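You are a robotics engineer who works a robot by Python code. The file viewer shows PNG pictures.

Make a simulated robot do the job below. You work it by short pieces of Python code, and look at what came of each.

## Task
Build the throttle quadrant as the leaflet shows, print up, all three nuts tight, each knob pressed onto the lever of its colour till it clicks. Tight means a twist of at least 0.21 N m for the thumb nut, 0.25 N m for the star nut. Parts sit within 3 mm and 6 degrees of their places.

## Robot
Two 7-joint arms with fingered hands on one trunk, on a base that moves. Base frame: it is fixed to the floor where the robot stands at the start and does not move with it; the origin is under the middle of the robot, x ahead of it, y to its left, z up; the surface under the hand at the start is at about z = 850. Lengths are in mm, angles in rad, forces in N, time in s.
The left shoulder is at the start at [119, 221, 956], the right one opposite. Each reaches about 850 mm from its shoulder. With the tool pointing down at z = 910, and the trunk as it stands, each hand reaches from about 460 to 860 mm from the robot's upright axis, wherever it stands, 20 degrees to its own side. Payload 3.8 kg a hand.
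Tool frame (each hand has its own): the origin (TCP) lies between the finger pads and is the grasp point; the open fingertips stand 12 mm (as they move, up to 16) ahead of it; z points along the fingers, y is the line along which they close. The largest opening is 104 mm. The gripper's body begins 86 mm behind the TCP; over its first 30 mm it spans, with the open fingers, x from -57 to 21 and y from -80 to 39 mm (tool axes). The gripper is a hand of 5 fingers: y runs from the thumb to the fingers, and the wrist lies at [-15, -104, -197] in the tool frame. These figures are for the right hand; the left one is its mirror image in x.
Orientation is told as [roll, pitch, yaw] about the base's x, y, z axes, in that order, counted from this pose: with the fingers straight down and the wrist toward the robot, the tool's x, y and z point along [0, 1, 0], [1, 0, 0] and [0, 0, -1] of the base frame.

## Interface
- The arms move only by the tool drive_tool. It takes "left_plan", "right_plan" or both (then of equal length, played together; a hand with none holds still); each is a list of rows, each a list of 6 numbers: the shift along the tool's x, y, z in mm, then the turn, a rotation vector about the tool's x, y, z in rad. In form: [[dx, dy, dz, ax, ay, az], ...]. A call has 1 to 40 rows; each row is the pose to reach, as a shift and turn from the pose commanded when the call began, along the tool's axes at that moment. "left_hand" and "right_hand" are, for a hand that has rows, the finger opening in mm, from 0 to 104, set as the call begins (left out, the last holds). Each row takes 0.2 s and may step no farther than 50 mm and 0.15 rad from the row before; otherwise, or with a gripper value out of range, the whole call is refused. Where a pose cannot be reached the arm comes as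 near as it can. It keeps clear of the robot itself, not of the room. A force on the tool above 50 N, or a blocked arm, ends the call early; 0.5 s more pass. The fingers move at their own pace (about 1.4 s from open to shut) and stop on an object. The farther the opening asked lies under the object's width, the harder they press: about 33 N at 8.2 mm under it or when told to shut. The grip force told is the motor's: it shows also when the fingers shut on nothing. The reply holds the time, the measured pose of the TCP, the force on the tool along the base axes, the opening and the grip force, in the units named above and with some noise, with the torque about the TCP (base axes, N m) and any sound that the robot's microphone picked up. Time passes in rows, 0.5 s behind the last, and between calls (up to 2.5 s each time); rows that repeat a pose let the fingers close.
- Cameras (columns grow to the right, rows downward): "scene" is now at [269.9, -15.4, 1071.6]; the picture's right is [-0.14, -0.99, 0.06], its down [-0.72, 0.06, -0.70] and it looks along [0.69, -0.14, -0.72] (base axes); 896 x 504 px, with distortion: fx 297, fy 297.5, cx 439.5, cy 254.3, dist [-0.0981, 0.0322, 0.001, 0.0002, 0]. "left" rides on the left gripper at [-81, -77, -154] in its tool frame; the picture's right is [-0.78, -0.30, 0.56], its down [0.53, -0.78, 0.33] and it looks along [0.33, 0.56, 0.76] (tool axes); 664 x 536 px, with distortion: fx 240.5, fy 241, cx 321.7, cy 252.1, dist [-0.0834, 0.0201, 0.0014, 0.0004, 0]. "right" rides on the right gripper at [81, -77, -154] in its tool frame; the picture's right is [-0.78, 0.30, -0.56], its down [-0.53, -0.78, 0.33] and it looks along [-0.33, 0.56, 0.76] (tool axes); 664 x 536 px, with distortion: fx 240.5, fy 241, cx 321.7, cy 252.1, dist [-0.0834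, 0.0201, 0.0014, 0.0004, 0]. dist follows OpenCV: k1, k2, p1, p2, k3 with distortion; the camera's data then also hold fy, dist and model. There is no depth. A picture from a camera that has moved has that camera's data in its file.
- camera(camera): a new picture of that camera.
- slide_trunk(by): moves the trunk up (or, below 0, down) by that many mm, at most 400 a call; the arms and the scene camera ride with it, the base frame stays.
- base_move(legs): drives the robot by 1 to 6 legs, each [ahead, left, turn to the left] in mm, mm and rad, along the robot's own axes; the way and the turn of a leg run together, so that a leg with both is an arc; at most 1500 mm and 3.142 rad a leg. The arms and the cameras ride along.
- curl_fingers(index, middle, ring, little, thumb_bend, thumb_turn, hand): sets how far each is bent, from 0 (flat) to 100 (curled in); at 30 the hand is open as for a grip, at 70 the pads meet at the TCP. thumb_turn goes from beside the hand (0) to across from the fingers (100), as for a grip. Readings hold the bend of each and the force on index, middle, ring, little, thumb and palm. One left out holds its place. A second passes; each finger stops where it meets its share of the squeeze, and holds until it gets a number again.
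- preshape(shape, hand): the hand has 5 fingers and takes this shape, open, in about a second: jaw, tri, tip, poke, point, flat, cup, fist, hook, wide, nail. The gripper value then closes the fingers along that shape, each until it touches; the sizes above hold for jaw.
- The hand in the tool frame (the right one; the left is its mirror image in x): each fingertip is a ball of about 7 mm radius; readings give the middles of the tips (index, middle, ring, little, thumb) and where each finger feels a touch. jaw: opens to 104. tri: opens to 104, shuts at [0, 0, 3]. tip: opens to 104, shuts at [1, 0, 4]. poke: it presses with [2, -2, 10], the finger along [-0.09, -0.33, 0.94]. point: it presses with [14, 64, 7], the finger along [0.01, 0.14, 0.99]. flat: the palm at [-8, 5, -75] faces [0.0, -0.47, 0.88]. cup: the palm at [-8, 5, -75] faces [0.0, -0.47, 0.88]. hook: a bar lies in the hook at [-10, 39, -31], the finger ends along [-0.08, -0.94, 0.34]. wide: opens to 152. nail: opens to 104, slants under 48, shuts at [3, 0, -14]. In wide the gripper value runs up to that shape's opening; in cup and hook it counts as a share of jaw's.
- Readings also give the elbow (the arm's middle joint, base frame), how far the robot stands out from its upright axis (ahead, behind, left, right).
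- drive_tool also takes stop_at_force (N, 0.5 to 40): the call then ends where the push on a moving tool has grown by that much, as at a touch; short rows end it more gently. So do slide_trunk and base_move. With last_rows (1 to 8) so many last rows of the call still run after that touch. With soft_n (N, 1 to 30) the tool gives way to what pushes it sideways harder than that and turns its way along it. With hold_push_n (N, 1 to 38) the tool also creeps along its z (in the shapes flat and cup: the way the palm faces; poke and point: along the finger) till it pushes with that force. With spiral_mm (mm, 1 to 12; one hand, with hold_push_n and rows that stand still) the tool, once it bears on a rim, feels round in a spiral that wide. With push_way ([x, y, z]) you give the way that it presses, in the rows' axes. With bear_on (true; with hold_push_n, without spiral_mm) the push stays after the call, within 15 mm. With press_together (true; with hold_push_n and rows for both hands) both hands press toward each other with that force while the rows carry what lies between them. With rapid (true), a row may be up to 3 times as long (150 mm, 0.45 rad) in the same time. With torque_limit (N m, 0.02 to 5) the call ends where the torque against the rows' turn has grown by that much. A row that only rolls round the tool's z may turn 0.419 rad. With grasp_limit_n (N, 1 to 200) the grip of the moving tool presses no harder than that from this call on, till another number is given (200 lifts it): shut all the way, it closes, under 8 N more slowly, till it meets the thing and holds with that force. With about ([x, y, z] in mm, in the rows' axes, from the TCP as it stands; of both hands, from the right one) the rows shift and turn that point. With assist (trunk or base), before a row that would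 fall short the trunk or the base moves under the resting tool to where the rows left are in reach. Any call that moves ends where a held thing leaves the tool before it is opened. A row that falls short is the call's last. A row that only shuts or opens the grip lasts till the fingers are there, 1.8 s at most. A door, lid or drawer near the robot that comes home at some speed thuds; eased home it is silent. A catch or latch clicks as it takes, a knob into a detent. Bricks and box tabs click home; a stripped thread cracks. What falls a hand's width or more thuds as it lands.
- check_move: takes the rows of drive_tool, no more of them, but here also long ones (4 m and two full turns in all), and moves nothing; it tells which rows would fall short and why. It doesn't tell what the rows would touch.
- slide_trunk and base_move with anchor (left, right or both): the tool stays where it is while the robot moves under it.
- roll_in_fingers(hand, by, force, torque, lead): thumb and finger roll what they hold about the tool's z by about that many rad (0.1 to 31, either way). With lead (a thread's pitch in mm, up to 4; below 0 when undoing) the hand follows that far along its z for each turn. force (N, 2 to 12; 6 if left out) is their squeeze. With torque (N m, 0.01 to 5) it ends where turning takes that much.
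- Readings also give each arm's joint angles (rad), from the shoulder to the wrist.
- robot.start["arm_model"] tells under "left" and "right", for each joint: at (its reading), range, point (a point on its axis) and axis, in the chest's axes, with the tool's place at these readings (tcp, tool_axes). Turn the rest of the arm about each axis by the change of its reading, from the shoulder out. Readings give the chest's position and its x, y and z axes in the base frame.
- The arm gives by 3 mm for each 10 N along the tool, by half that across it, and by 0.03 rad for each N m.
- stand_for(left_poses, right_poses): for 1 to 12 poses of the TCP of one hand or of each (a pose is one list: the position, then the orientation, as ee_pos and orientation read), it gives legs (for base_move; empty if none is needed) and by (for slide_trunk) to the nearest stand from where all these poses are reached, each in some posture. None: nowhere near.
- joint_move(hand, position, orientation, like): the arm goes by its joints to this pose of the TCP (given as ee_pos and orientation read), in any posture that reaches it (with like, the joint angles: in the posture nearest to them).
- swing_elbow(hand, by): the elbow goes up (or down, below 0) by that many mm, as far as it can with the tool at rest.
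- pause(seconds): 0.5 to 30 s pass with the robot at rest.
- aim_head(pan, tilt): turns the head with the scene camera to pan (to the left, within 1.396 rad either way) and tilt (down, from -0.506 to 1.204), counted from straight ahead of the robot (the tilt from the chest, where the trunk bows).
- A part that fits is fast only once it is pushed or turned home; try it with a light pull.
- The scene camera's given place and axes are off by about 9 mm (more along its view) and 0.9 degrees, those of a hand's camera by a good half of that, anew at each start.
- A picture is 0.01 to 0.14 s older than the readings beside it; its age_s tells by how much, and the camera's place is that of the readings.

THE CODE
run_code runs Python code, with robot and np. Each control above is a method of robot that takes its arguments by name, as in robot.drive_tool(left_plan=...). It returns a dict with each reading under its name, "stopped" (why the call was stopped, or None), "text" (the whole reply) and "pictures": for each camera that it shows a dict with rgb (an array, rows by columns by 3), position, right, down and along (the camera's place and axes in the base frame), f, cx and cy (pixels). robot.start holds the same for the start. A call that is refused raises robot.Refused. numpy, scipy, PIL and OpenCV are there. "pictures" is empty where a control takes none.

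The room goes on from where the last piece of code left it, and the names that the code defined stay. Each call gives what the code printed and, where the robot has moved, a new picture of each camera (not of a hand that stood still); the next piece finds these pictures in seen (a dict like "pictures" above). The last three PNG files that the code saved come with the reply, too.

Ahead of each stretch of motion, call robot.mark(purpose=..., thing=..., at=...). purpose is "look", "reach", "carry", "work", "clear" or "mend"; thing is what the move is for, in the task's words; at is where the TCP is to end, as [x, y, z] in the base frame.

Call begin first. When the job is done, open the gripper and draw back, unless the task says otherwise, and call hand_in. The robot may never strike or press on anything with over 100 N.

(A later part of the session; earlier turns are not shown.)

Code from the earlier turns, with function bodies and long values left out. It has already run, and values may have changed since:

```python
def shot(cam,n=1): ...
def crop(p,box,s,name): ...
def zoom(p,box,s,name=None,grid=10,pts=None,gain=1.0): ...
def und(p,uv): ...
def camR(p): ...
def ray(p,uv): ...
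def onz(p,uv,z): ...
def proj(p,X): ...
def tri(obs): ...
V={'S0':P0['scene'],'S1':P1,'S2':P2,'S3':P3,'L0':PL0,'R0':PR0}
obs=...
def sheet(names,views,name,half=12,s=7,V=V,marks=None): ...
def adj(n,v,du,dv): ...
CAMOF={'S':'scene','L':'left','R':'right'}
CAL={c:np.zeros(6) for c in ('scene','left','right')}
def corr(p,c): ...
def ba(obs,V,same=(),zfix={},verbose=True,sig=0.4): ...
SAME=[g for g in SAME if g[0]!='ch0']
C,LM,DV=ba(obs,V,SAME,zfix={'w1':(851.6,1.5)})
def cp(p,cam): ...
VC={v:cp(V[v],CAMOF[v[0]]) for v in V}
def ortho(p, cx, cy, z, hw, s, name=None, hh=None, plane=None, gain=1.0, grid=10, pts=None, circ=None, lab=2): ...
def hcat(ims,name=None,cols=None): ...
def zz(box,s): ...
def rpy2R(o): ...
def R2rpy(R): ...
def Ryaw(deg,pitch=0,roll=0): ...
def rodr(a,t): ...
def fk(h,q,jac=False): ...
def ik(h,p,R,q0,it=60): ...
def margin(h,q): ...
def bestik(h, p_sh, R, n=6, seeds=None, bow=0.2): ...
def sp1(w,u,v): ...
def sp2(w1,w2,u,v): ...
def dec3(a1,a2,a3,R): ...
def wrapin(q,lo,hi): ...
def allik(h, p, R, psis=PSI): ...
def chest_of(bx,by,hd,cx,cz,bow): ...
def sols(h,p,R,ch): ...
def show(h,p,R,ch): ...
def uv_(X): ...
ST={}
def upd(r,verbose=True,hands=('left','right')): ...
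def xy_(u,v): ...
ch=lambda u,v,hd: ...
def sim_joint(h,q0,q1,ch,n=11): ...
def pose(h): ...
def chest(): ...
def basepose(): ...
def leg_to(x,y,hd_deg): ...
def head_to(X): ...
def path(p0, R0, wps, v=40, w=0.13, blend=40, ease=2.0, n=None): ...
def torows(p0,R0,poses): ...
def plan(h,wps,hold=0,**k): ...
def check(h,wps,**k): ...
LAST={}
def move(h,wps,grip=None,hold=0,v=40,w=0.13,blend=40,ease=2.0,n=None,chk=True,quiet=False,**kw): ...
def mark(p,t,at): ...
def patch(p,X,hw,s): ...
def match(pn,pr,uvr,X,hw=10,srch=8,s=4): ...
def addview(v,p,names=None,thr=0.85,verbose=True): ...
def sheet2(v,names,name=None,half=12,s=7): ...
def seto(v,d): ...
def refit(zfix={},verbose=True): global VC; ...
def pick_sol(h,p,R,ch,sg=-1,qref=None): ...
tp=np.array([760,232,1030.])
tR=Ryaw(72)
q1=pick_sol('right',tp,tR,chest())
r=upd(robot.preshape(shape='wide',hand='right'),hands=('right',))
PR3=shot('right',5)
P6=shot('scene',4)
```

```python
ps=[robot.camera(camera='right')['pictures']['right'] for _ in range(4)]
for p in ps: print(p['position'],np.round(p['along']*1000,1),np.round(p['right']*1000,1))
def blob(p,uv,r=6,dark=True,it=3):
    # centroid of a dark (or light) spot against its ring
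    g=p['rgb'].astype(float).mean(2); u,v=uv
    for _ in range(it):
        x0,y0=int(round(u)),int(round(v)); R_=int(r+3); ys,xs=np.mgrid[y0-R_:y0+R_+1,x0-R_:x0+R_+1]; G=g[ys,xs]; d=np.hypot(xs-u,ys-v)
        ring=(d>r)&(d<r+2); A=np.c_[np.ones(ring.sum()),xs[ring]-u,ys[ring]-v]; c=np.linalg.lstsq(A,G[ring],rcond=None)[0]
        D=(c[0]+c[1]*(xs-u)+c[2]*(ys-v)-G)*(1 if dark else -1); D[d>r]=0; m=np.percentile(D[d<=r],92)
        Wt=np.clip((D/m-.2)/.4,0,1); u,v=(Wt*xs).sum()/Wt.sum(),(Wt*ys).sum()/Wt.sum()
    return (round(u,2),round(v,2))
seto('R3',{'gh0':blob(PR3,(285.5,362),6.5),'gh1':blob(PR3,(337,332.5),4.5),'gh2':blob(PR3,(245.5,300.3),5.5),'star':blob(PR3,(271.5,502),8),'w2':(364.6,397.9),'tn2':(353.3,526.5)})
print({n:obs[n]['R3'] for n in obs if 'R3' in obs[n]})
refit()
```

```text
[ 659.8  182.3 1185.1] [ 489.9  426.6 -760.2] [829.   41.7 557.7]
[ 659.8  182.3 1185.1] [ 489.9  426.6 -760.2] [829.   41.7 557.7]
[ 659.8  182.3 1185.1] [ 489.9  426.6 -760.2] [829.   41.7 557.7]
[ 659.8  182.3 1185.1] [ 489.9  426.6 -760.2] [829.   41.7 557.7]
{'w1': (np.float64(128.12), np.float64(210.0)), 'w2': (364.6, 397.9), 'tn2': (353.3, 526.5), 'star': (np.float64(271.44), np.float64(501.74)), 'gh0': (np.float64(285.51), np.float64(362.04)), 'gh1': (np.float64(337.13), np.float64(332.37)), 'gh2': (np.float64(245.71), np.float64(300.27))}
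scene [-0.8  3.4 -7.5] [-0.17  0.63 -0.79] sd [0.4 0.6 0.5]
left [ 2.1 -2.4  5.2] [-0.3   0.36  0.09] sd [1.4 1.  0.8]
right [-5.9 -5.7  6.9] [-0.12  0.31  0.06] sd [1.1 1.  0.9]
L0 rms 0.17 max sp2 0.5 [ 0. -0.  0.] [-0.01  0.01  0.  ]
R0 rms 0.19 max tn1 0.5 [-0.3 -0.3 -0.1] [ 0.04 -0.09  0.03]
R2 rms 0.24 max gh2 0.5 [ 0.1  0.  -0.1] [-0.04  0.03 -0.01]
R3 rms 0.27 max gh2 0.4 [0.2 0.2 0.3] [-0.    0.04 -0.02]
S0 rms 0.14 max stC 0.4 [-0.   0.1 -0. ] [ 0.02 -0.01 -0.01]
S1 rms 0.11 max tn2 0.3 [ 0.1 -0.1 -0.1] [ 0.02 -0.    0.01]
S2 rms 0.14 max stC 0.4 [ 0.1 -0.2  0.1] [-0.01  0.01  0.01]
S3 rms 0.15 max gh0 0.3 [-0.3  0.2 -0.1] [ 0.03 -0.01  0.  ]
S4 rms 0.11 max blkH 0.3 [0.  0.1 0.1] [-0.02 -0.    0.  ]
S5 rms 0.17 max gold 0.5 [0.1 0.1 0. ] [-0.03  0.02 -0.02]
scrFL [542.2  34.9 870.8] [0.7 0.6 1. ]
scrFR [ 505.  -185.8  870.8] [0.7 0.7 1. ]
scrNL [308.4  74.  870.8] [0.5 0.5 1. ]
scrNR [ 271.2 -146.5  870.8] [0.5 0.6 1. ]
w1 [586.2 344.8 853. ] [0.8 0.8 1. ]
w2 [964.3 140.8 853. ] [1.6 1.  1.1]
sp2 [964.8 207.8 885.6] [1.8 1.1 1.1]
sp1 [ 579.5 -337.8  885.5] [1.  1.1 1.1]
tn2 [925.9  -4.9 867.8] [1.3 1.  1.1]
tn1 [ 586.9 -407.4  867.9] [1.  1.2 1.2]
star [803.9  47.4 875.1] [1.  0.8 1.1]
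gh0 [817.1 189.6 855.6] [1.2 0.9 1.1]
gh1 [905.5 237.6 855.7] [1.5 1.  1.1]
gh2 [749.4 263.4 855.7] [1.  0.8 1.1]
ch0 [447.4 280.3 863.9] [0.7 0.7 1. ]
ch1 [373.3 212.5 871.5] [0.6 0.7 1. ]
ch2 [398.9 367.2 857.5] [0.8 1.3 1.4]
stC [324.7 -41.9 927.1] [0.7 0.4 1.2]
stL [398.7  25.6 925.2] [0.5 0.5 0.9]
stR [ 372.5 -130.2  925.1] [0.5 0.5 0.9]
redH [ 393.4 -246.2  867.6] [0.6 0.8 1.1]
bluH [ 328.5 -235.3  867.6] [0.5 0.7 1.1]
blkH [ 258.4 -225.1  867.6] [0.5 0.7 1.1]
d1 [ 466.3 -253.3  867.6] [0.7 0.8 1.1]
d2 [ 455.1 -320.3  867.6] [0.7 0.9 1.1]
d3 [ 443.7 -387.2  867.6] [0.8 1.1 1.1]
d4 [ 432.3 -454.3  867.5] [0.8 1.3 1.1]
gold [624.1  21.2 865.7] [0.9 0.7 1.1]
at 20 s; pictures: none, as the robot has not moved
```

```python
def move(h,wps,grip=None,hold=0,v=40,w=0.13,blend=40,ease=2.0,n=None,chk=True,quiet=False,**kw):
    rows=plan(h,wps,hold,v=v,w=w,blend=blend,ease=ease,n=n)
    if chk:
        t=robot.check_move(**{h+'_plan':rows})['text']
        if not t.startswith('every row is in reach'): raise RuntimeError(t)
    a={h+'_plan':rows}
    if grip is not None: a[h+'_hand']=float(grip)
    r=robot.drive_tool(**a,**kw); LAST['r']=r
    return upd(r,not quiet,(h,))
def tips(h):
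    p,R=pose(h); return p+np.array(ST[h+'_fingertips'])@R.T
mark('reach','grey base plate',[818.6,229.3,858])
r=move('right',[([815,229.3,950],Ryaw(80.6)),([818.6,229.3,878],Ryaw(80.6))],grip=141)
print(ST['right_fingertips']); print(tips('right'))
PR4=shot('right',5); V['R4']=PR4; VC['R4']=cp(PR4,'right')
ortho(VC['R4'],825,229,855.6,100,5,'b.png',hh=115,pts=list(tips('right'))+[LM[k] for k in('gh0','gh1','gh2')])
zoom(PR4,(150,130,480,470),3,'a.png',pts=proj(VC['R4'],tips('right')))
```

```text
t 21.6 stopped None
  right [817.9 229.8 878. ] [ 0.1  0.  80.2] F [0.4, -0.7, -0.9] T [0.05, 0.02, -0.06] w 141.7 g 0.0 ff [0.0, 0.1, 0.0, 0.0, 0.0, 0.1] q [ 1.37  1.18 -1.34  1.08  2.   -0.99 -0.9 ]
  >> right joints allow a turn about the tool's z of: [2.967, -0.524]
[[6.2, 76.4, -10.7], [-10.6, 77.5, -8.3], [-28.4, 78.4, -12.5], [-43.9, 72.5, -32.7], [0.1, -77.9, -10.0]]
[[824.79 306.14 888.71]
 [841.53 304.37 886.29]
 [859.22 302.23 890.47]
 [873.52 293.78 910.66]
 [804.57 153.05 888.  ]]
at 22 s; pictures: scene, right, b.png, a.png
```

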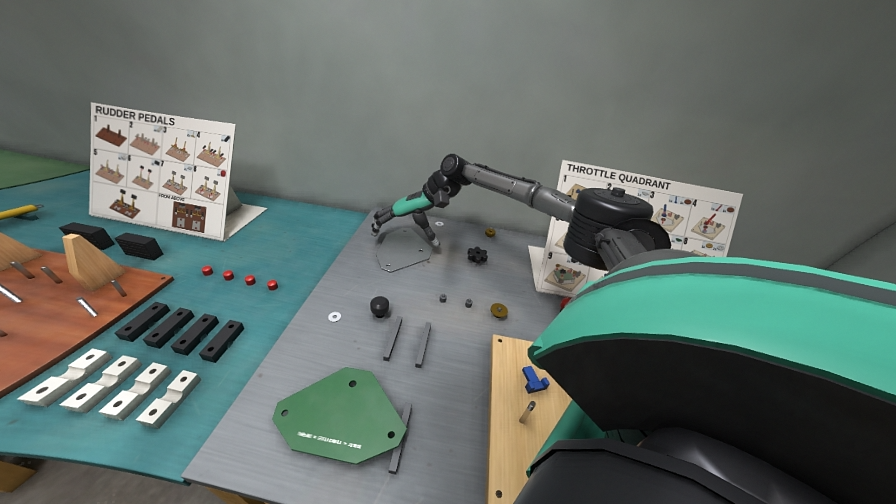

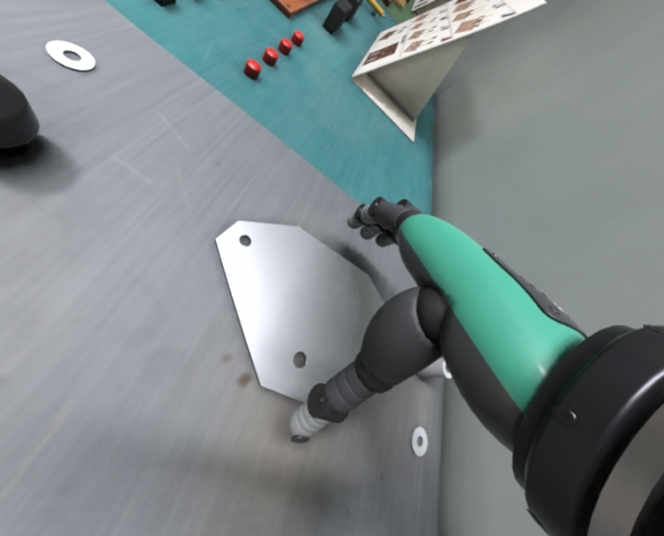

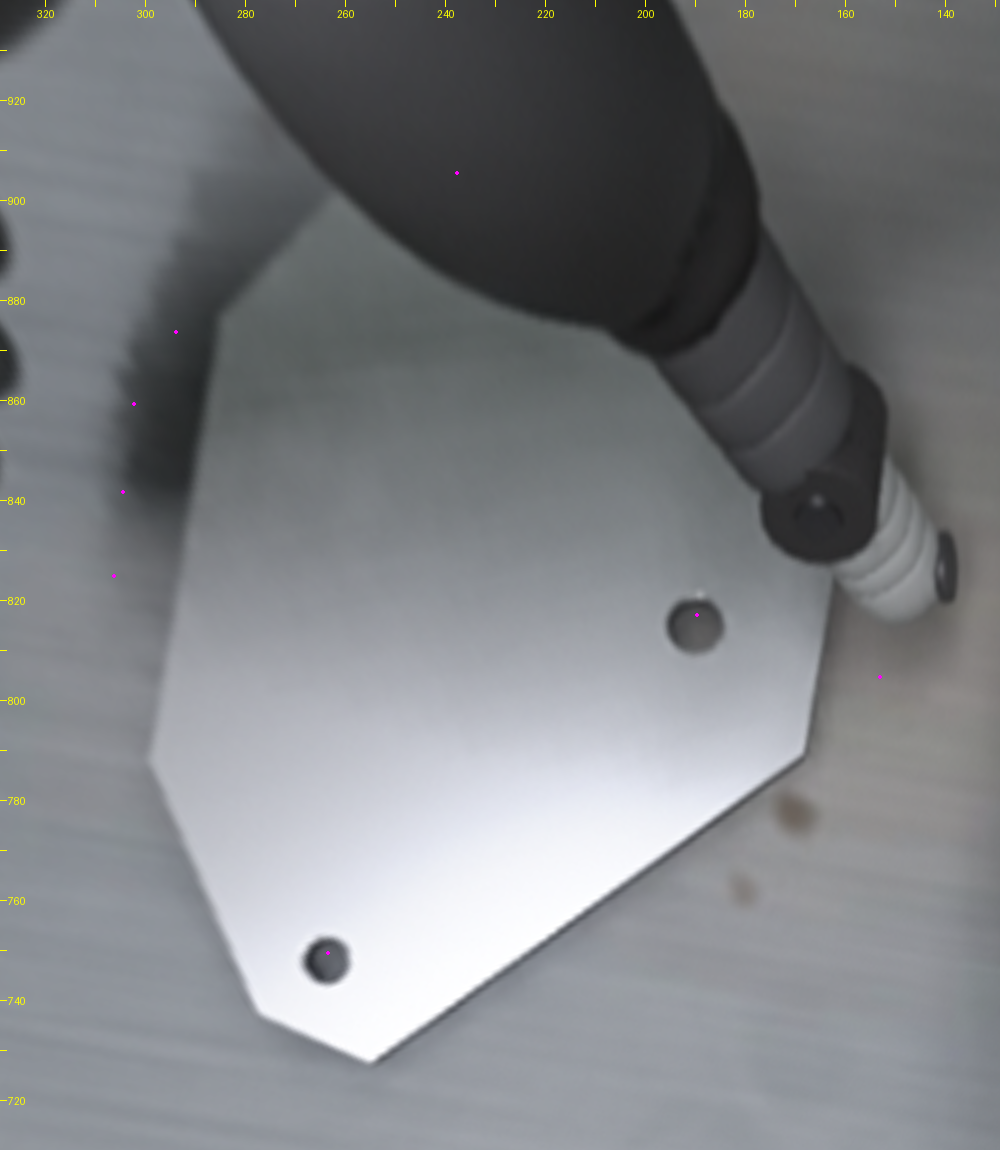

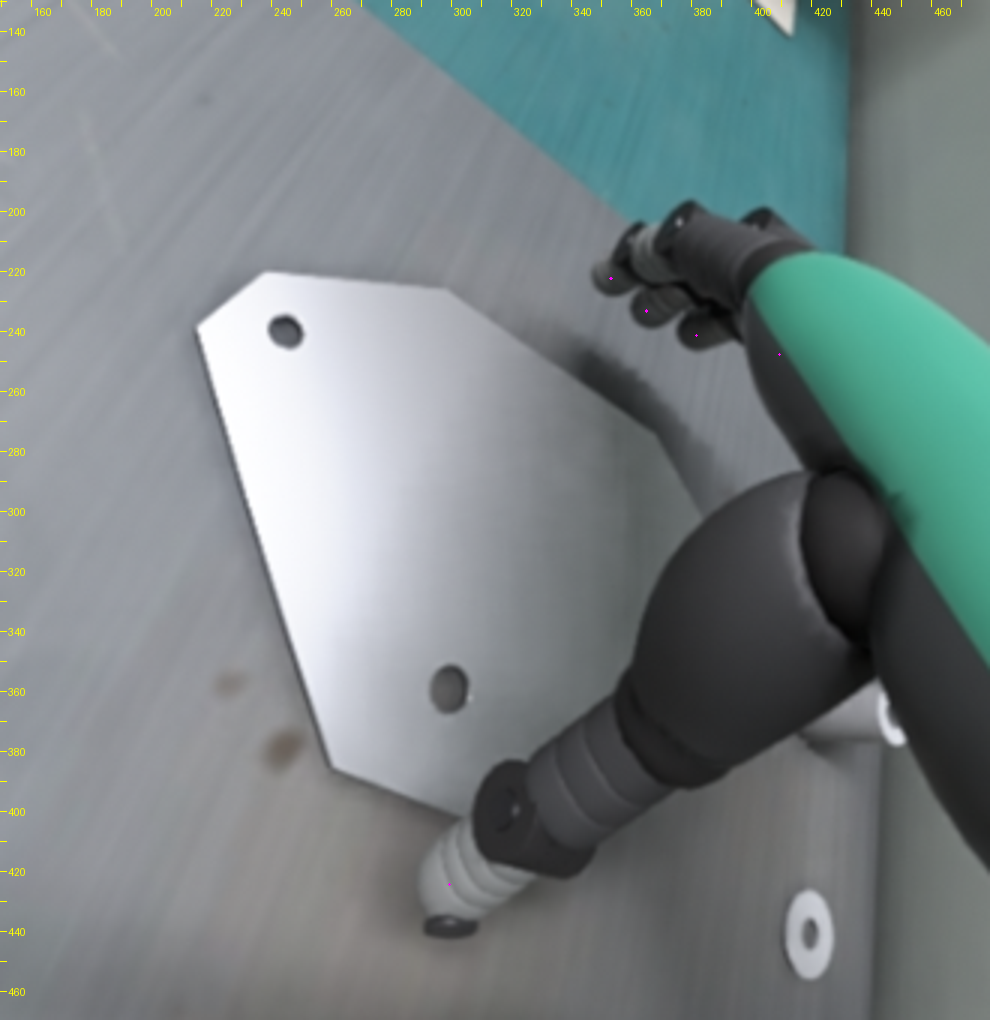

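```python
print(ST['right_bend'])
r=upd(robot.curl_fingers(hand='right',middle=8),hands=('right',))
print(ST['right_bend'],ST['right_fingertips'],ST['right_shape'])
seto('R4',{'gh0':blob(PR4,(299,359),10),'gh2':blob(PR4,(244.7,240),8),'w2':blob(PR4,(419.3,441),5.5)})
for n in ('gh0','gh2','w2'): print(n,onz(VC['R4'],obs[n]['R4'],LM[n][2]),LM[n])
```

```text
[19.0, 20.0, 17.0, 7.0, 0.0, 100.0]
t 22.9 stopped None
  right [818.1 229.9 877.6] [-0.1  0.  80.2] F [-0.4, -0.1, 0.7] T [-0.04, -0.01, 0.02] w 140.7 g 0.1 ff [0.0, 0.0, 0.0, 0.1, 0.1, 0.0] q [ 1.37  1.18 -1.34  1.08  2.   -0.99 -0.91]
[19.0, 11.0, 17.0, 7.0, 0.0, 100.0] [[6.2, 76.4, -10.7], [-10.9, 89.9, -7.6], [-28.4, 78.4, -12.5], [-43.9, 72.5, -32.7], [-0.7, -79.0, -10.3]] fingers
gh0 [814.72 189.92 855.64] [817.06 189.64 855.64]
gh2 [747.76 263.55 855.7 ] [749.37 263.4  855.7 ]
w2 [962.17 141.19 853.02] [964.27 140.8  853.02]
at 23 s; pictures: scene
```

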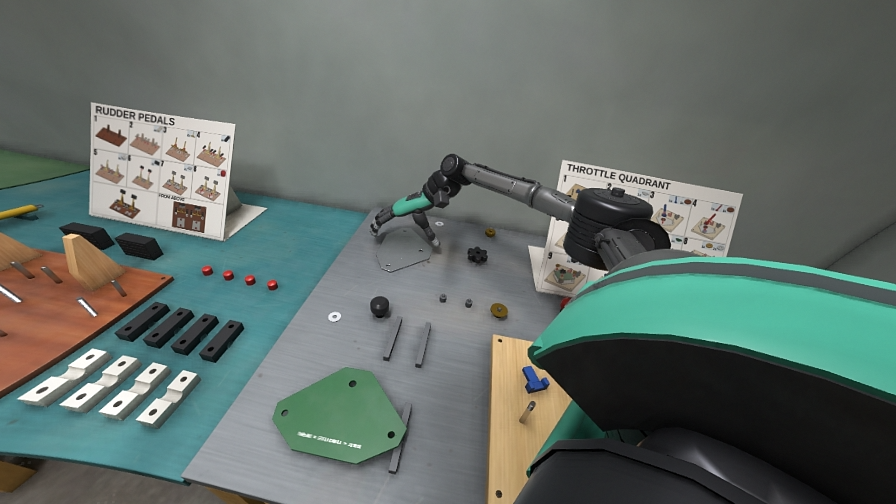

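```python
r=upd(robot.curl_fingers(hand='right',index=15,middle=0,ring=15,little=0,thumb_bend=12),hands=('right',))
print(ST['right_bend'],ST['right_fingertips'],ST['right_shape'])
P=shot('scene',4); zoom(P,(360,170,470,280),8,'a.png',gain=1.5)
P=shot('right',3); zoom(P,(250,150,450,470),3,'b.png',gain=1.3)
```

```text
t 23.9 stopped None
  right [818.1 229.9 877.6] [-0.1  0.  80.2] F [-0.2, -0.1, -0.5] T [0.01, -0.01, 0.01] w 136.6 g 0.1 ff [0.0, 0.0, 0.0, 0.0, 0.0, 0.0] q [ 1.37  1.18 -1.34  1.08  2.   -0.99 -0.91]
[16.0, 0.0, 15.0, 0.0, 19.0, 100.0] [[9.2, 77.5, -8.1], [-10.4, 106.3, -19.4], [-30.1, 80.9, -8.3], [-53.4, 76.1, -37.2], [-20.3, -70.1, -7.6]] fingers
at 24 s; pictures: scene, right, a.png, b.png
```

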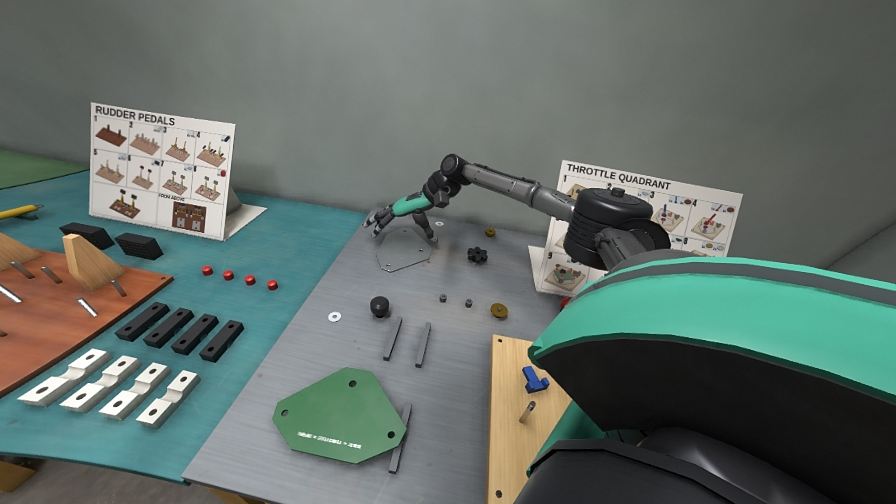

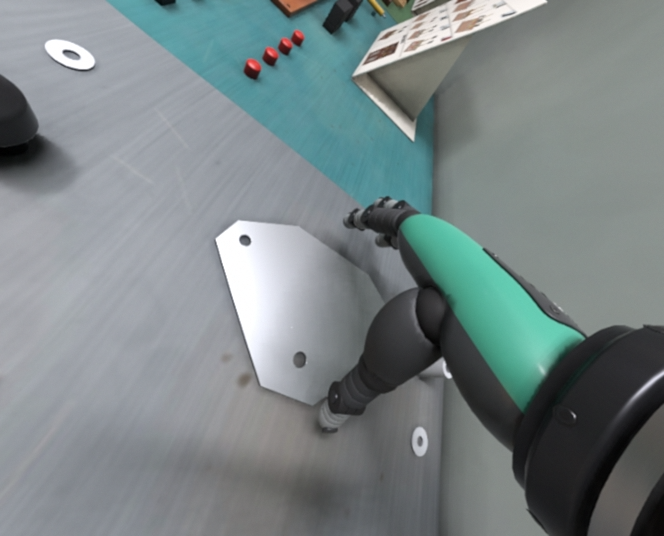

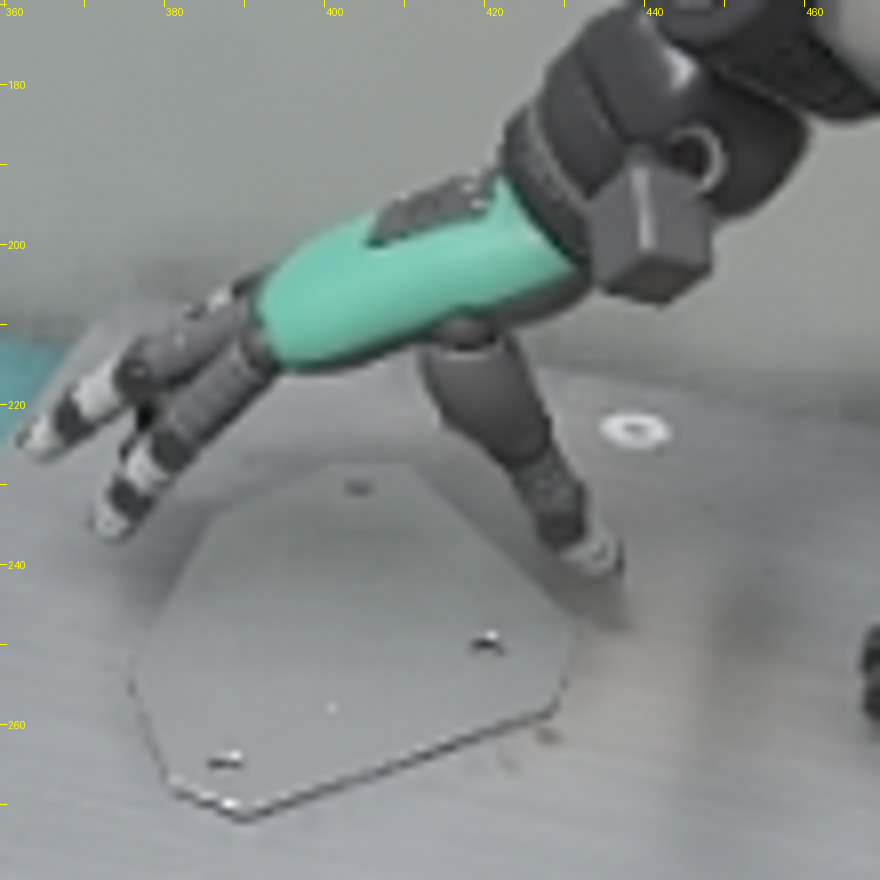

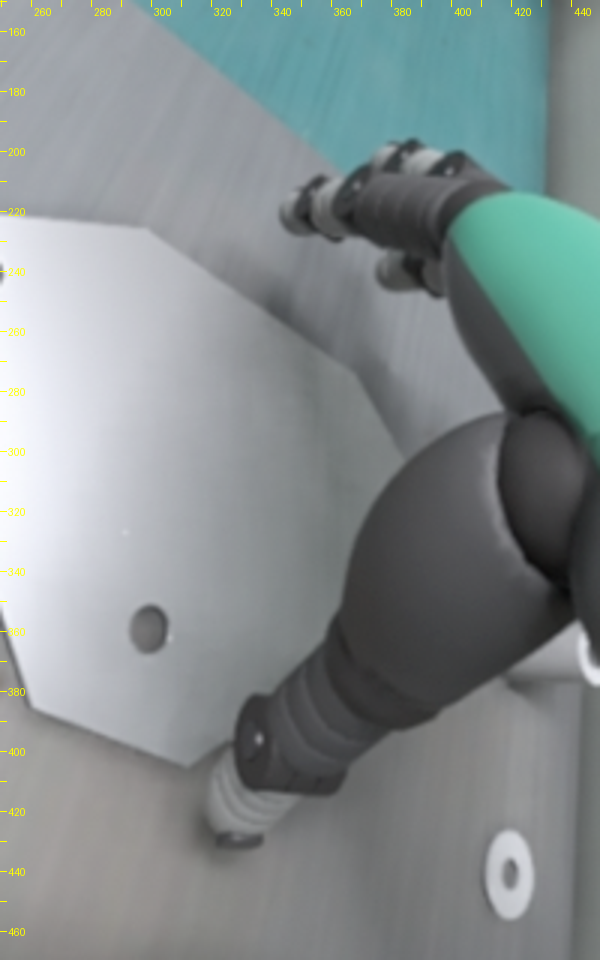

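```python
def frame(y,xhint):
    y=y/np.linalg.norm(y); x=xhint-y*(y@xhint); x/=np.linalg.norm(x); return np.c_[x,y,np.cross(x,y)]
ft=np.array(ST['right_fingertips']); I_,Rg,Th=ft[0],ft[2],ft[4]
tx=(I_-Rg)/np.linalg.norm(I_-Rg); ny=(I_+Rg)/2-Th; ny-=tx*(tx@ny); sep=np.linalg.norm(ny)
Ft=frame(ny,tx)
a=np.radians(80.3); ax_=np.array([np.cos(a),np.sin(a),0]); lx=np.array([-np.sin(a),np.cos(a),0])
Fw=frame(ax_+np.array([0,0,2.5/sep]),lx)
Rg_=Fw@Ft.T
off=((I_+Rg)/2-Th)@tx
hole=np.array([814.7,189.9,0])
thw=hole+ax_*(-25.9-7.3)-lx*off/2+np.array([0,0,859.0])
pg=thw-Rg_@Th
print(sep,off,np.degrees(R2rpy(Rg_)),pg, pg+ft@Rg_.T)
mark('reach','grey base plate',pg)
r=move('right',[(pg+[0,0,7],Rg_)],v=10)
p,R=pose('right'); print(tips('right'))
r=move('right',[(pg+[0,0,-6],Rg_)],v=1.5,ease=0.01,stop_at_force=3)
print(tips('right'),ST['right_fingertips'])
PR5=shot('right',4); ortho(cp(PR5,'right'),825,229,855.6,100,5,'b.png',hh=115,pts=list(tips('right')))
```

```text
149.59451975133751 -3.058130207608638 [ 0.35 -0.71 75.36] [805.66 230.48 852.39] [[816.37 307.68 861.5 ]
 [842.65 330.43 873.03]
 [855.26 301.03 861.5 ]
 [876.67 290.11 890.19]
 [807.6  157.43 859.  ]]
t 25.2 stopped None
  right [805.4 230.8 859.8] [ 0.5 -0.5 75.6] F [-0.2, -0.6, -0.7] T [0.0, 0.0, 0.03] w 137.1 g 0.0 ff [0.1, 0.0, 0.0, 0.0, 0.0, 0.1] q [ 1.32  1.24 -1.36  1.2   1.96 -0.87 -0.78]
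  >> right joints allow a turn about the tool's z of: [2.967, -0.698]
[[816.85 309.15 867.89]
 [842.08 330.94 880.06]
 [855.   300.05 869.24]
 [876.32 290.79 897.2 ]
 [807.64 157.77 866.59]]
t 27.6 stopped stopped in row 9 (right hand): the force on the tool changed by as much as was asked; the commanded pose now lies on the row's line, as far along as the tool got
  right [805.2 230.4 850.1] [ 0.5 -0.4 75.7] F [0.6, 0.4, -0.7] T [0.05, -0.04, 0.0] w 137.8 g 0.0 ff [0.0, 0.0, 0.1, 0.0, 0.1, 0.0] q [ 1.3   1.23 -1.35  1.18  1.97 -0.86 -0.8 ]
  >> right joints allow a turn about the tool's z of: [2.967, -0.698]
  >> stopped in row 9 (right hand): the force on the tool changed by as much as was asked; the commanded pose now lies on the row's line, as far along as the tool got
[[816.42 308.8  858.03]
 [841.59 330.69 870.15]
 [854.59 299.81 859.38]
 [875.95 290.67 887.35]
 [818.23 155.83 859.84]] [[8.5, 78.8, -7.3], [-10.4, 106.3, -19.4], [-30.7, 79.5, -9.0], [-53.4, 76.1, -37.2], [-30.9, -69.0, -10.5]]
at 28 s; pictures: scene, right, b.png
```

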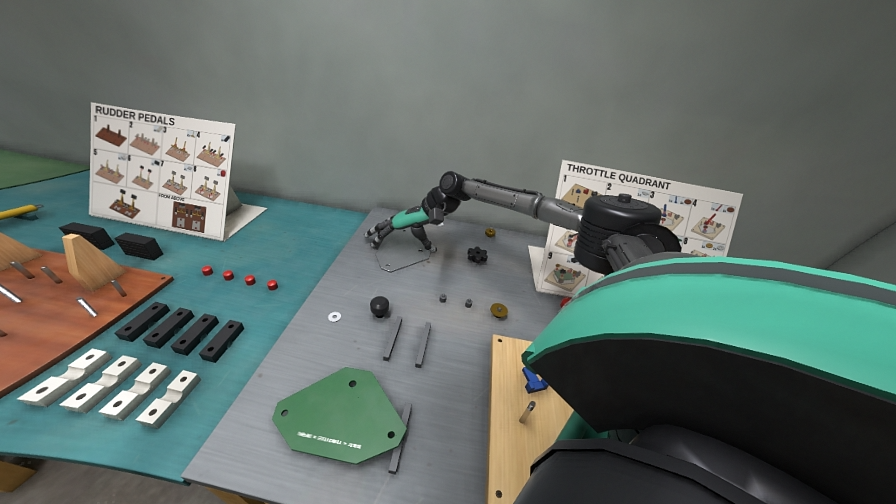

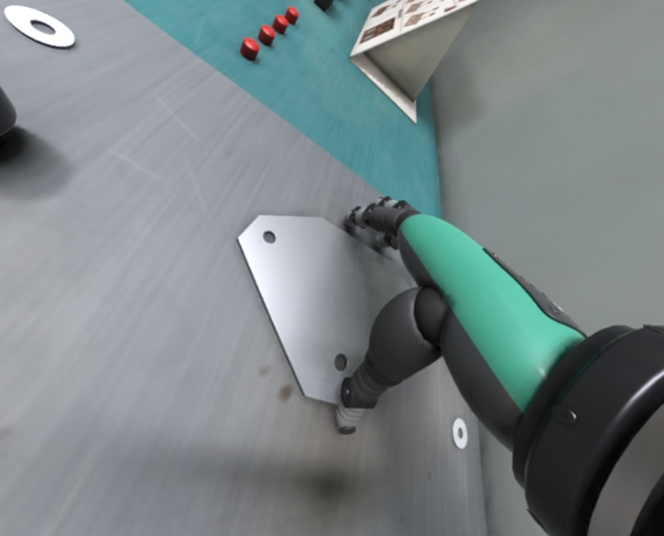

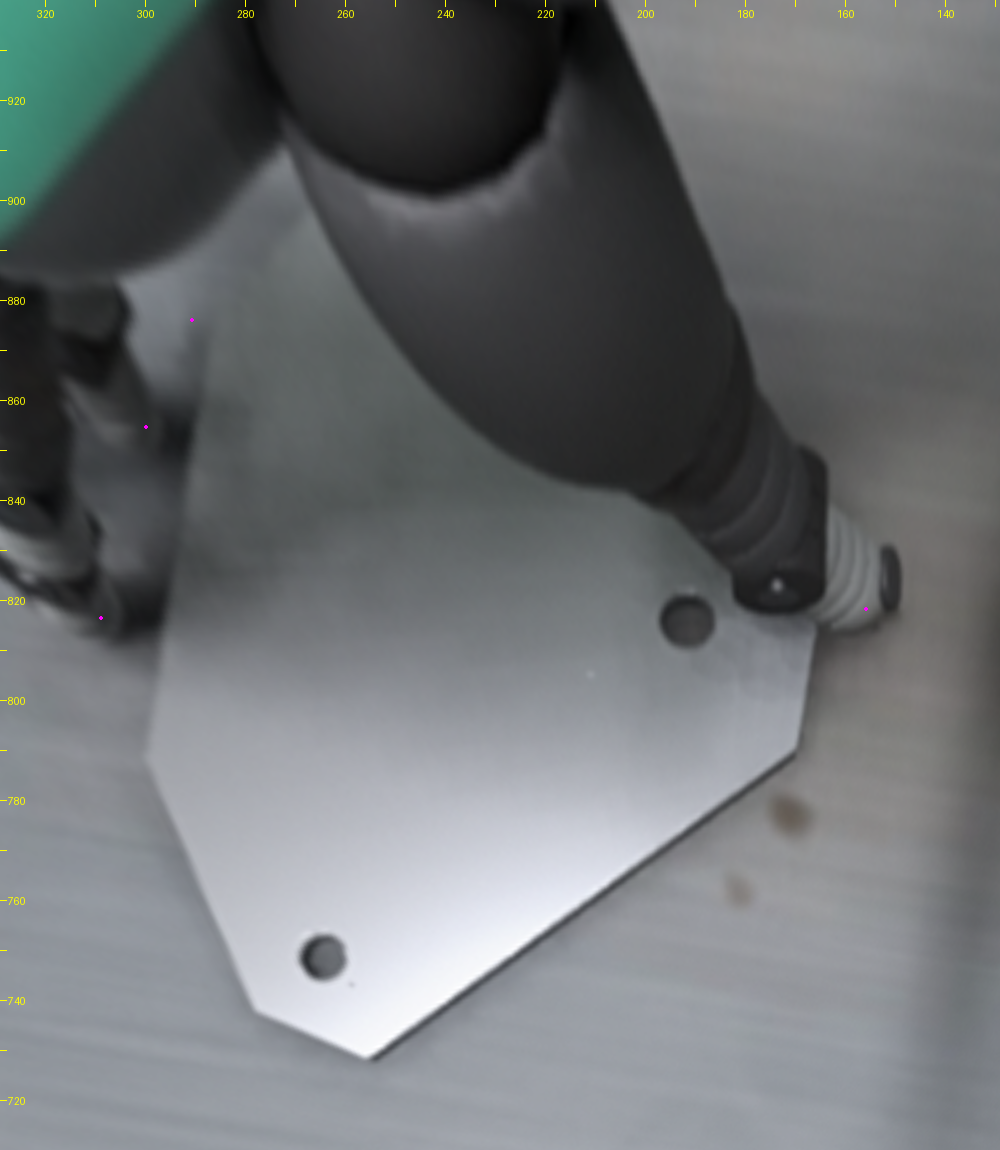

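```python
print(LAST['r']['text'])
P=shot('scene',4); zoom(P,(355,180,465,280),10,'a.png',gain=1.5)
zoom(PR5,(310,330,400,450),8,'b.png',gain=1.4,pts=proj(cp(PR5,'right'),tips('right')))
```

```text
t: 27.6
left_ee_pos: [299.8, 632.4, 1105.2]
left_orientation: [0.001, -0.001, 0.787]
left_ft_force: [0.7, 0.7, -0.4]
left_wrist_torque: [0.02, -0.02, -0.01]
left_gripper_width: 103.7
left_grip_force: 0.0
left_shape: jaw
left_bend: [30.0, 30.0, 30.0, 30.0, 30.0, 97.0]
left_finger forces: [0.1, 0.1, 0.0, 0.0, 0.0, 0.1]
left_fingertips: [[-6.7, 58.2, 2.3], [10.9, 58.9, 3.3], [28.2, 60.3, -0.2], [43.1, 56.5, -19.0], [-0.5, -58.0, 2.4]]
left_joint angles: [1.854, 1.021, -1.295, 2.054, 1.279, -1.555, 1.0]
left_elbow: [-88.8, 632.9, 1190.7]
right_ee_pos: [805.2, 230.4, 850.1]
right_orientation: [0.009, -0.007, 1.322]
right_ft_force: [0.6, 0.4, -0.7]
right_wrist_torque: [0.05, -0.04, 0.0]
right_gripper_width: 137.8
right_grip_force: 0.0
right_shape: fingers
right_bend: [15.0, 0.0, 15.0, 0.0, 7.0, 100.0]
right_finger forces: [0.0, 0.0, 0.1, 0.0, 0.1, 0.0]
right_fingertips: [[8.5, 78.8, -7.3], [-10.4, 106.3, -19.4], [-30.7, 79.5, -9.0], [-53.4, 76.1, -37.2], [-30.9, -69.0, -10.5]]
right_joint angles: [1.295, 1.227, -1.354, 1.185, 1.974, -0.86, -0.798]
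right_elbow: [535.2, -72.3, 1114.2]
right joints allow a turn about the tool's z of: [2.967, -0.698]
trunk travel left (down, up): [-235.0, 221.0]
robot x, y, heading: [76.5, 155.8, 0.786]
stands out: [676.0, 368.0, 526.0, 588.0]
chest position: [81.7, 160.0, 1163.9]
chest axes: [[0.7005, 0.7018, -0.1291], [-0.7078, 0.7065, 0.0001], [0.0912, 0.0913, 0.9916]]
head pan, tilt: [-0.798, 0.548]
stopped in row 9 (right hand): the force on the tool changed by as much as was asked; the commanded pose now lies on the row's line, as far along as the tool got
at 28 s; pictures: a.png, b.png
```

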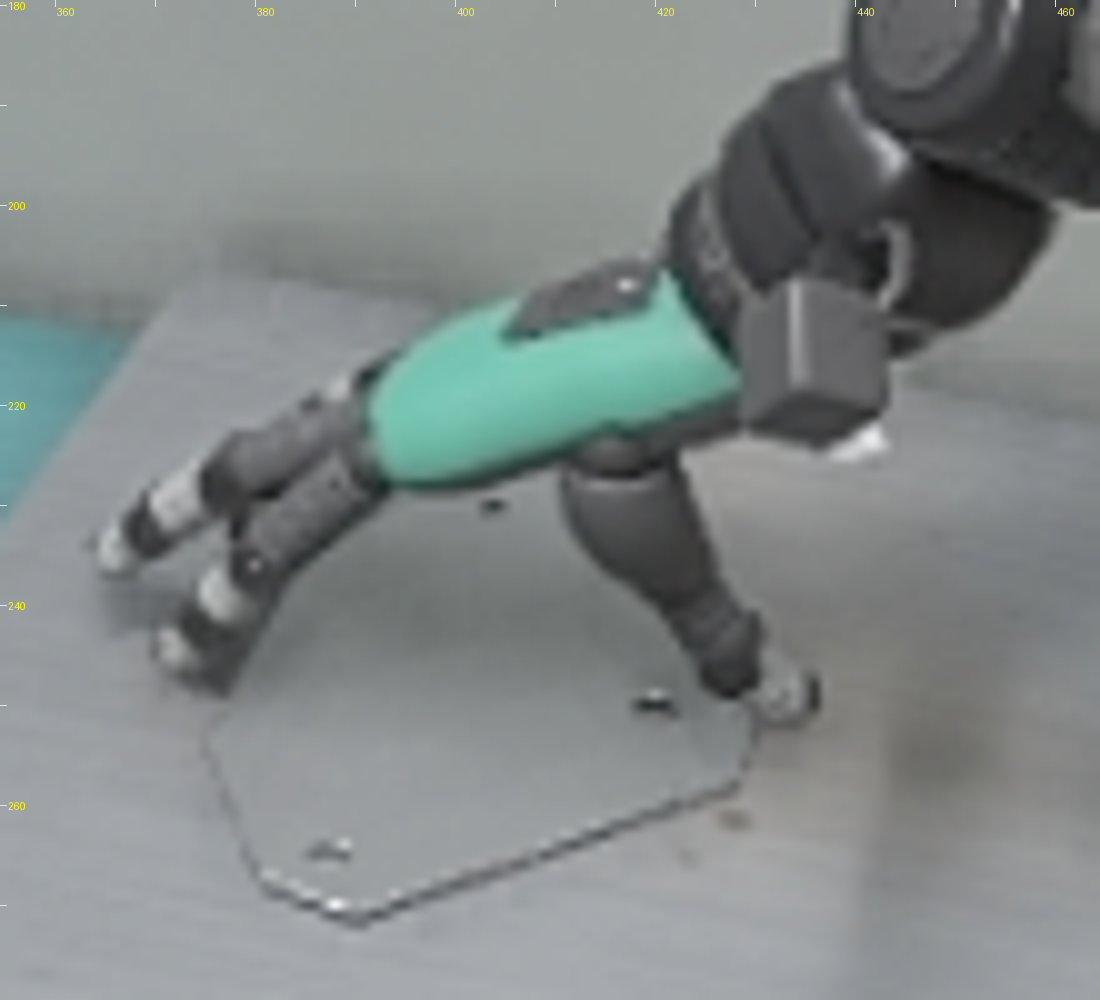

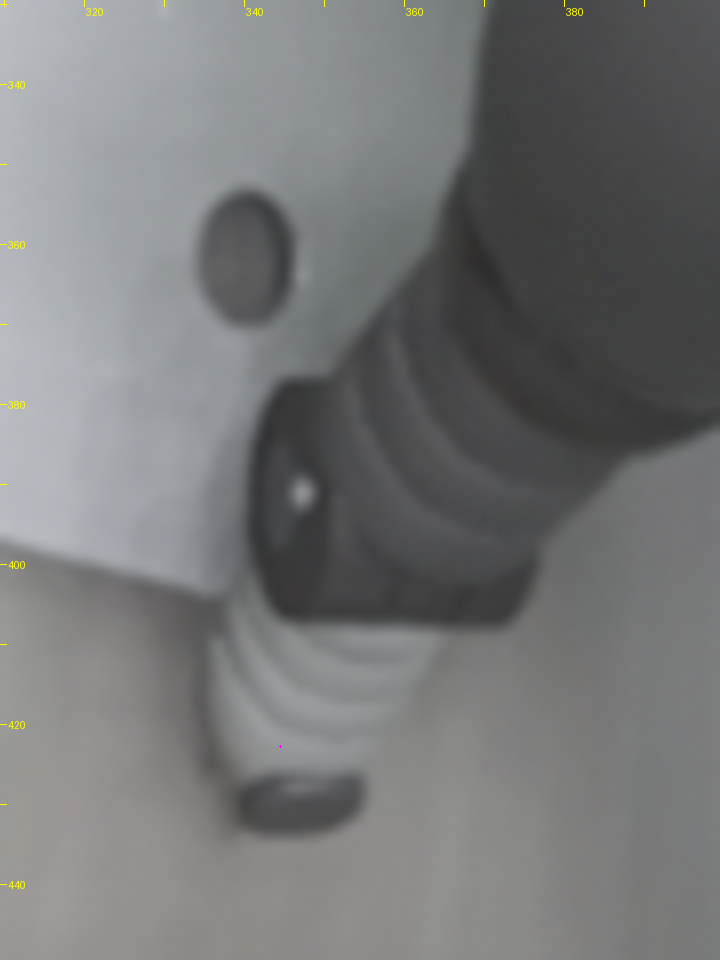

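```python
p,R=pose('right')
mark('mend','grey base plate',p+[0,0,18])
r=move('right',[(p+[0,0,18],R)],v=12,quiet=True)
r=upd(robot.preshape(shape='wide',hand='right'),False)
print(ST['right_bend'],ST['right_fingertips'])
r=upd(robot.curl_fingers(hand='right',middle=0,thumb_bend=27),hands=('right',))
print(ST['right_bend'],ST['right_fingertips'],ST['right_shape'])
P=shot('scene',4); zoom(P,(355,170,465,280),10,'a.png',gain=1.5)
```

```text
[14.0, 17.0, 14.0, 0.0, 0.0, 100.0] [[6.0, 82.4, -13.7], [-11.3, 82.0, -13.3], [-27.1, 81.9, -16.3], [-46.3, 76.8, -38.3], [0.1, -82.7, -15.2]]
t 31.1 stopped None
  right [805.4 230.7 866.9] [ 0.5 -0.5 75.7] F [0.5, -0.3, 0.2] T [0.01, 0.01, -0.02] w 129.3 g 0.1 ff [0.0, 0.1, 0.0, 0.0, 0.1, 0.0] q [ 1.32  1.24 -1.34  1.21  1.95 -0.89 -0.77]
[14.0, 9.0, 13.0, 0.0, 28.0, 100.0] [[6.3, 82.6, -14.7], [-9.9, 94.1, -11.1], [-27.5, 83.1, -17.0], [-46.1, 77.5, -38.4], [-17.5, -58.3, -0.6]] fingers
at 31 s; pictures: scene, right, a.png
```

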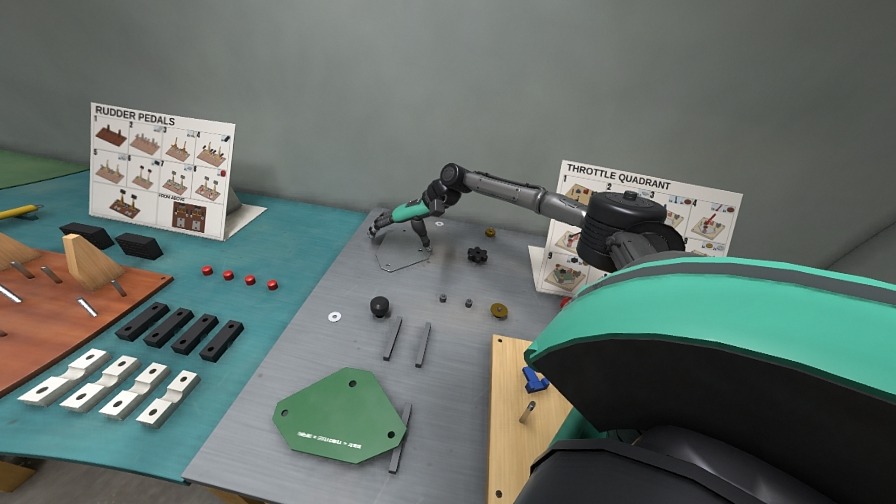

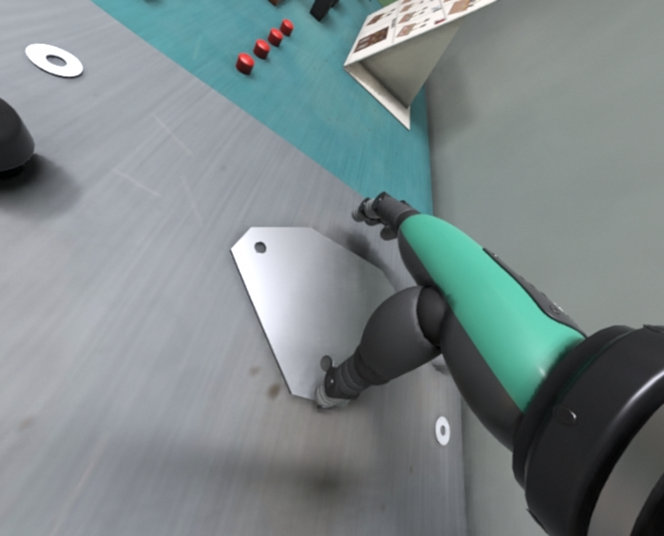

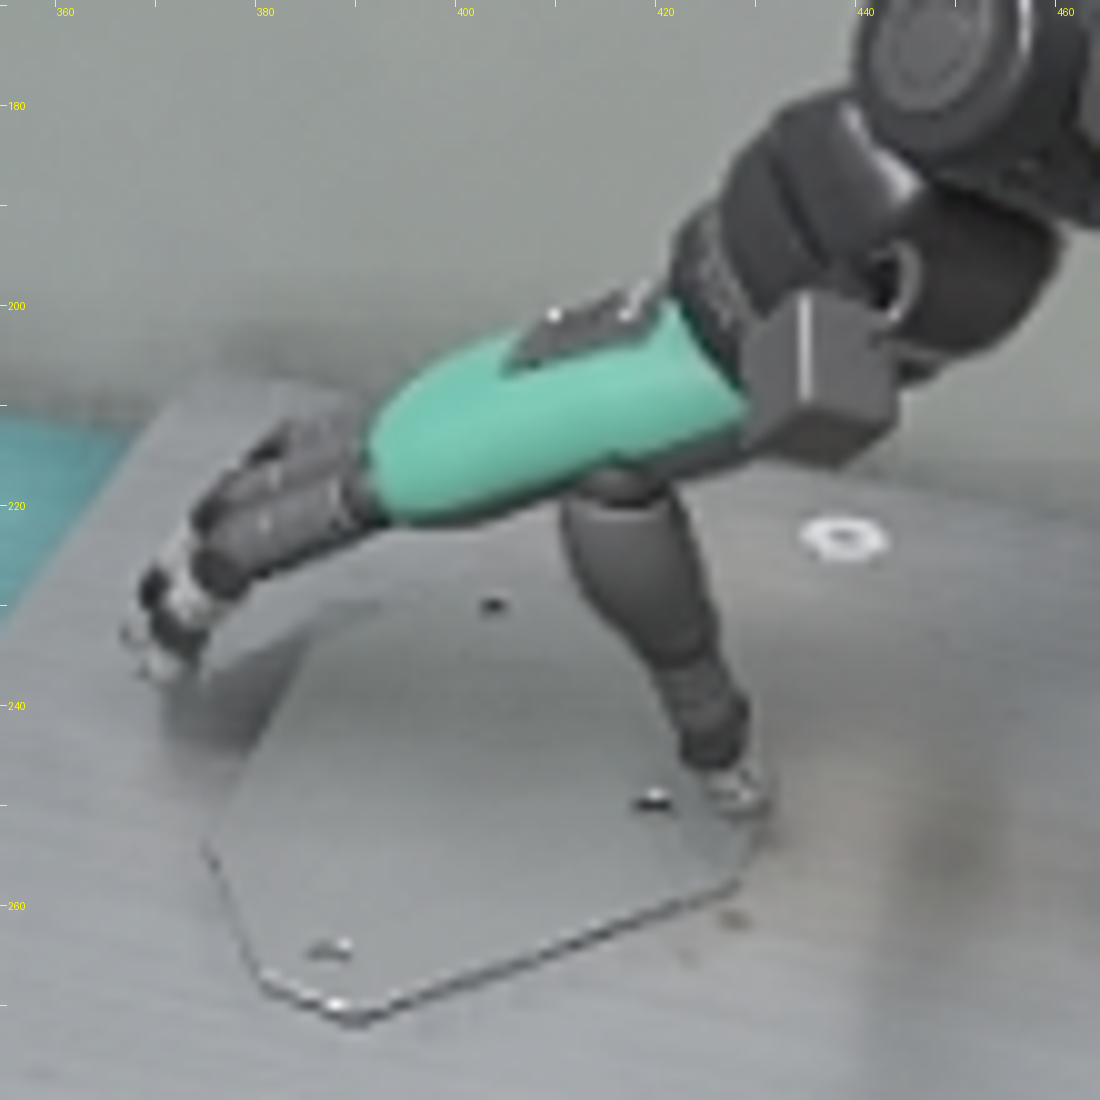

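```python
r=upd(robot.curl_fingers(hand='right',middle=0,thumb_bend=21),False)
print(ST['right_bend'],ST['right_fingertips'],ST['right_shape'])
def tripod(h,hole,axis_deg,ztip,gap_thumb):
    ft=np.array(ST[h+'_fingertips']); I_,Rg,Th=ft[0],ft[2],ft[4]
    tx=(I_-Rg)/np.linalg.norm(I_-Rg); ny=(I_+Rg)/2-Th; ny-=tx*(tx@ny); sep=np.linalg.norm(ny)
    a=np.radians(axis_deg); ax_=np.array([np.cos(a),np.sin(a),0]); lx=np.array([-np.sin(a),np.cos(a),0])
    R=frame(ax_,lx)@frame(ny,tx).T; off=((I_+Rg)/2-Th)@tx
    gt=gap_thumb if gap_thumb is not None else (sep-129.5)/2
    thw=np.r_[hole[:2],0]+ax_*(-25.9-gt)-lx*off/2+np.array([0,0,ztip])
    p=thw-R@Th; print('sep',sep,'off',off,'rpy',np.degrees(R2rpy(R)),'p',p); print(p+ft@R.T); return p,R
PRx=cp(PR5,'right'); h0=onz(PRx,blob(PR5,(340,361.7),11),855.0); h2=onz(PRx,blob(PR5,(269,237),8),855.0)
print(h0,h2,np.degrees(np.arctan2(*(h2-h0)[1::-1]))-52.0)
pg,Rg_=tripod('right',h0,80.4,858,None)
```

```text
[14.0, 0.0, 13.0, 0.0, 29.0, 100.0] [[6.3, 82.6, -14.7], [-11.4, 106.0, -19.0], [-27.5, 83.1, -17.0], [-46.1, 77.5, -38.4], [-17.9, -63.9, -3.0]] fingers
[816.11 191.57 855.  ] [748.57 264.69 855.  ] 80.727928465654
sep 147.43120294711053 off 4.244454919998781 rpy [ 3.82  5.18 79.55] p [806.14 222.54 850.43]
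[[816.09 305.74 858.  ]
 [838.01 325.68 858.99]
 [849.5  300.09 858.  ]
 [868.46 292.77 878.54]
 [812.39 156.84 858.  ]]
at 32 s; pictures: scene, right
```

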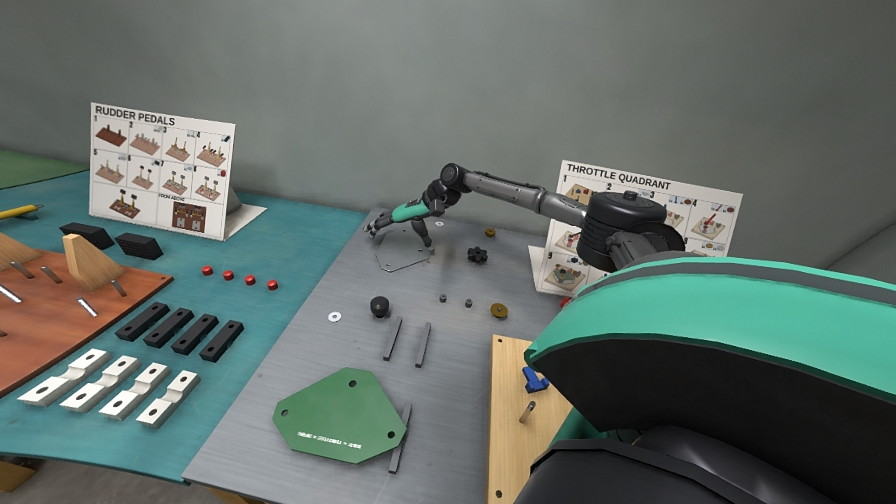

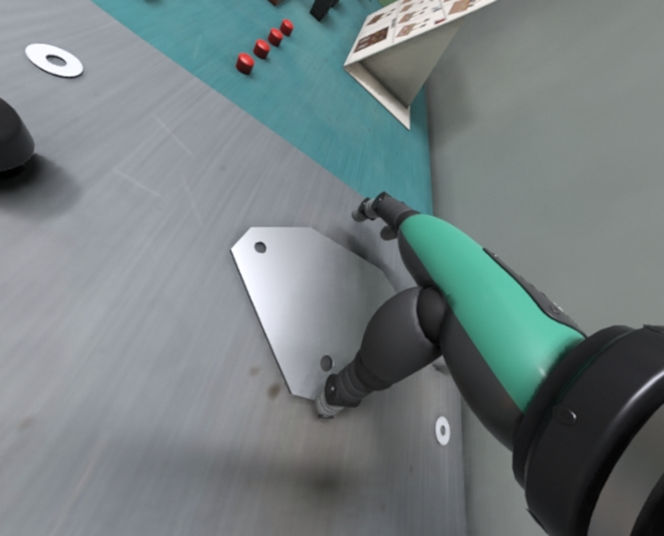

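```python
P=cp(shot('right',3),'right'); h0=onz(P,blob(P,(326.5,362.5),10),855.0); h2=onz(P,blob(P,(260,247),8),855.0); print(h0,h2)
pg,Rg_=tripod('right',h0,np.degrees(np.arctan2(*(h2-h0)[1::-1]))-52.0,858,None)
mark('reach','grey base plate',pg)
r=move('right',[(pg+[0,0,8],Rg_)],v=10,w=0.06,quiet=True)
print(tips('right'))
r=move('right',[(pg+[0,0,-6],Rg_)],v=1.5,ease=0.01,stop_at_force=4)
print(tips('right'),ST['right_fingertips'])
PR5=shot('right',4); ortho(cp(PR5,'right'),825,229,855,100,4,'b.png',hh=100,pts=list(tips('right')))
```

```text
[815.26 190.46 855.  ] [747.23 264.1  855.  ]
sep 147.43120294711053 off 4.244454919998781 rpy [ 3.82  5.18 79.89] p [805.11 221.37 850.43]
[[814.57 304.62 858.  ]
 [836.38 324.69 858.99]
 [848.01 299.17 858.  ]
 [867.03 291.96 878.54]
 [811.74 155.71 858.  ]]
[[815.01 304.22 866.27]
 [836.91 324.18 867.37]
 [848.43 298.6  866.46]
 [867.29 291.31 887.11]
 [811.48 155.31 866.34]]
t 36.4 stopped stopped in row 10 (right hand): the force on the tool changed by as much as was asked; the commanded pose now lies on the row's line, as far along as the tool got
  right [804.3 222.7 847.3] [ 3.7  5.  79.8] F [0.0, -0.7, 1.4] T [0.06, -0.05, 0.03] w 135.9 g 0.4 ff [0.8, 0.0, 0.2, 0.1, 0.0, 0.1] q [ 1.33  1.14 -1.33  1.03  1.96 -1.05 -0.86]
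  >> right joints allow a turn about the tool's z of: [2.793, -0.524]
  >> stopped in row 10 (right hand): the force on the tool changed by as much as was asked; the commanded pose now lies on the row's line, as far along as the tool got
[[814.46 306.31 855.99]
 [835.77 325.94 856.13]
 [847.03 301.3  855.48]
 [866.31 293.1  875.68]
 [822.39 155.57 858.65]] [[5.9, 83.0, -15.7], [-11.4, 106.0, -19.0], [-27.0, 83.9, -17.4], [-46.1, 77.5, -38.4], [-29.3, -63.6, -7.7]]
at 36 s; pictures: scene, right, b.png
```

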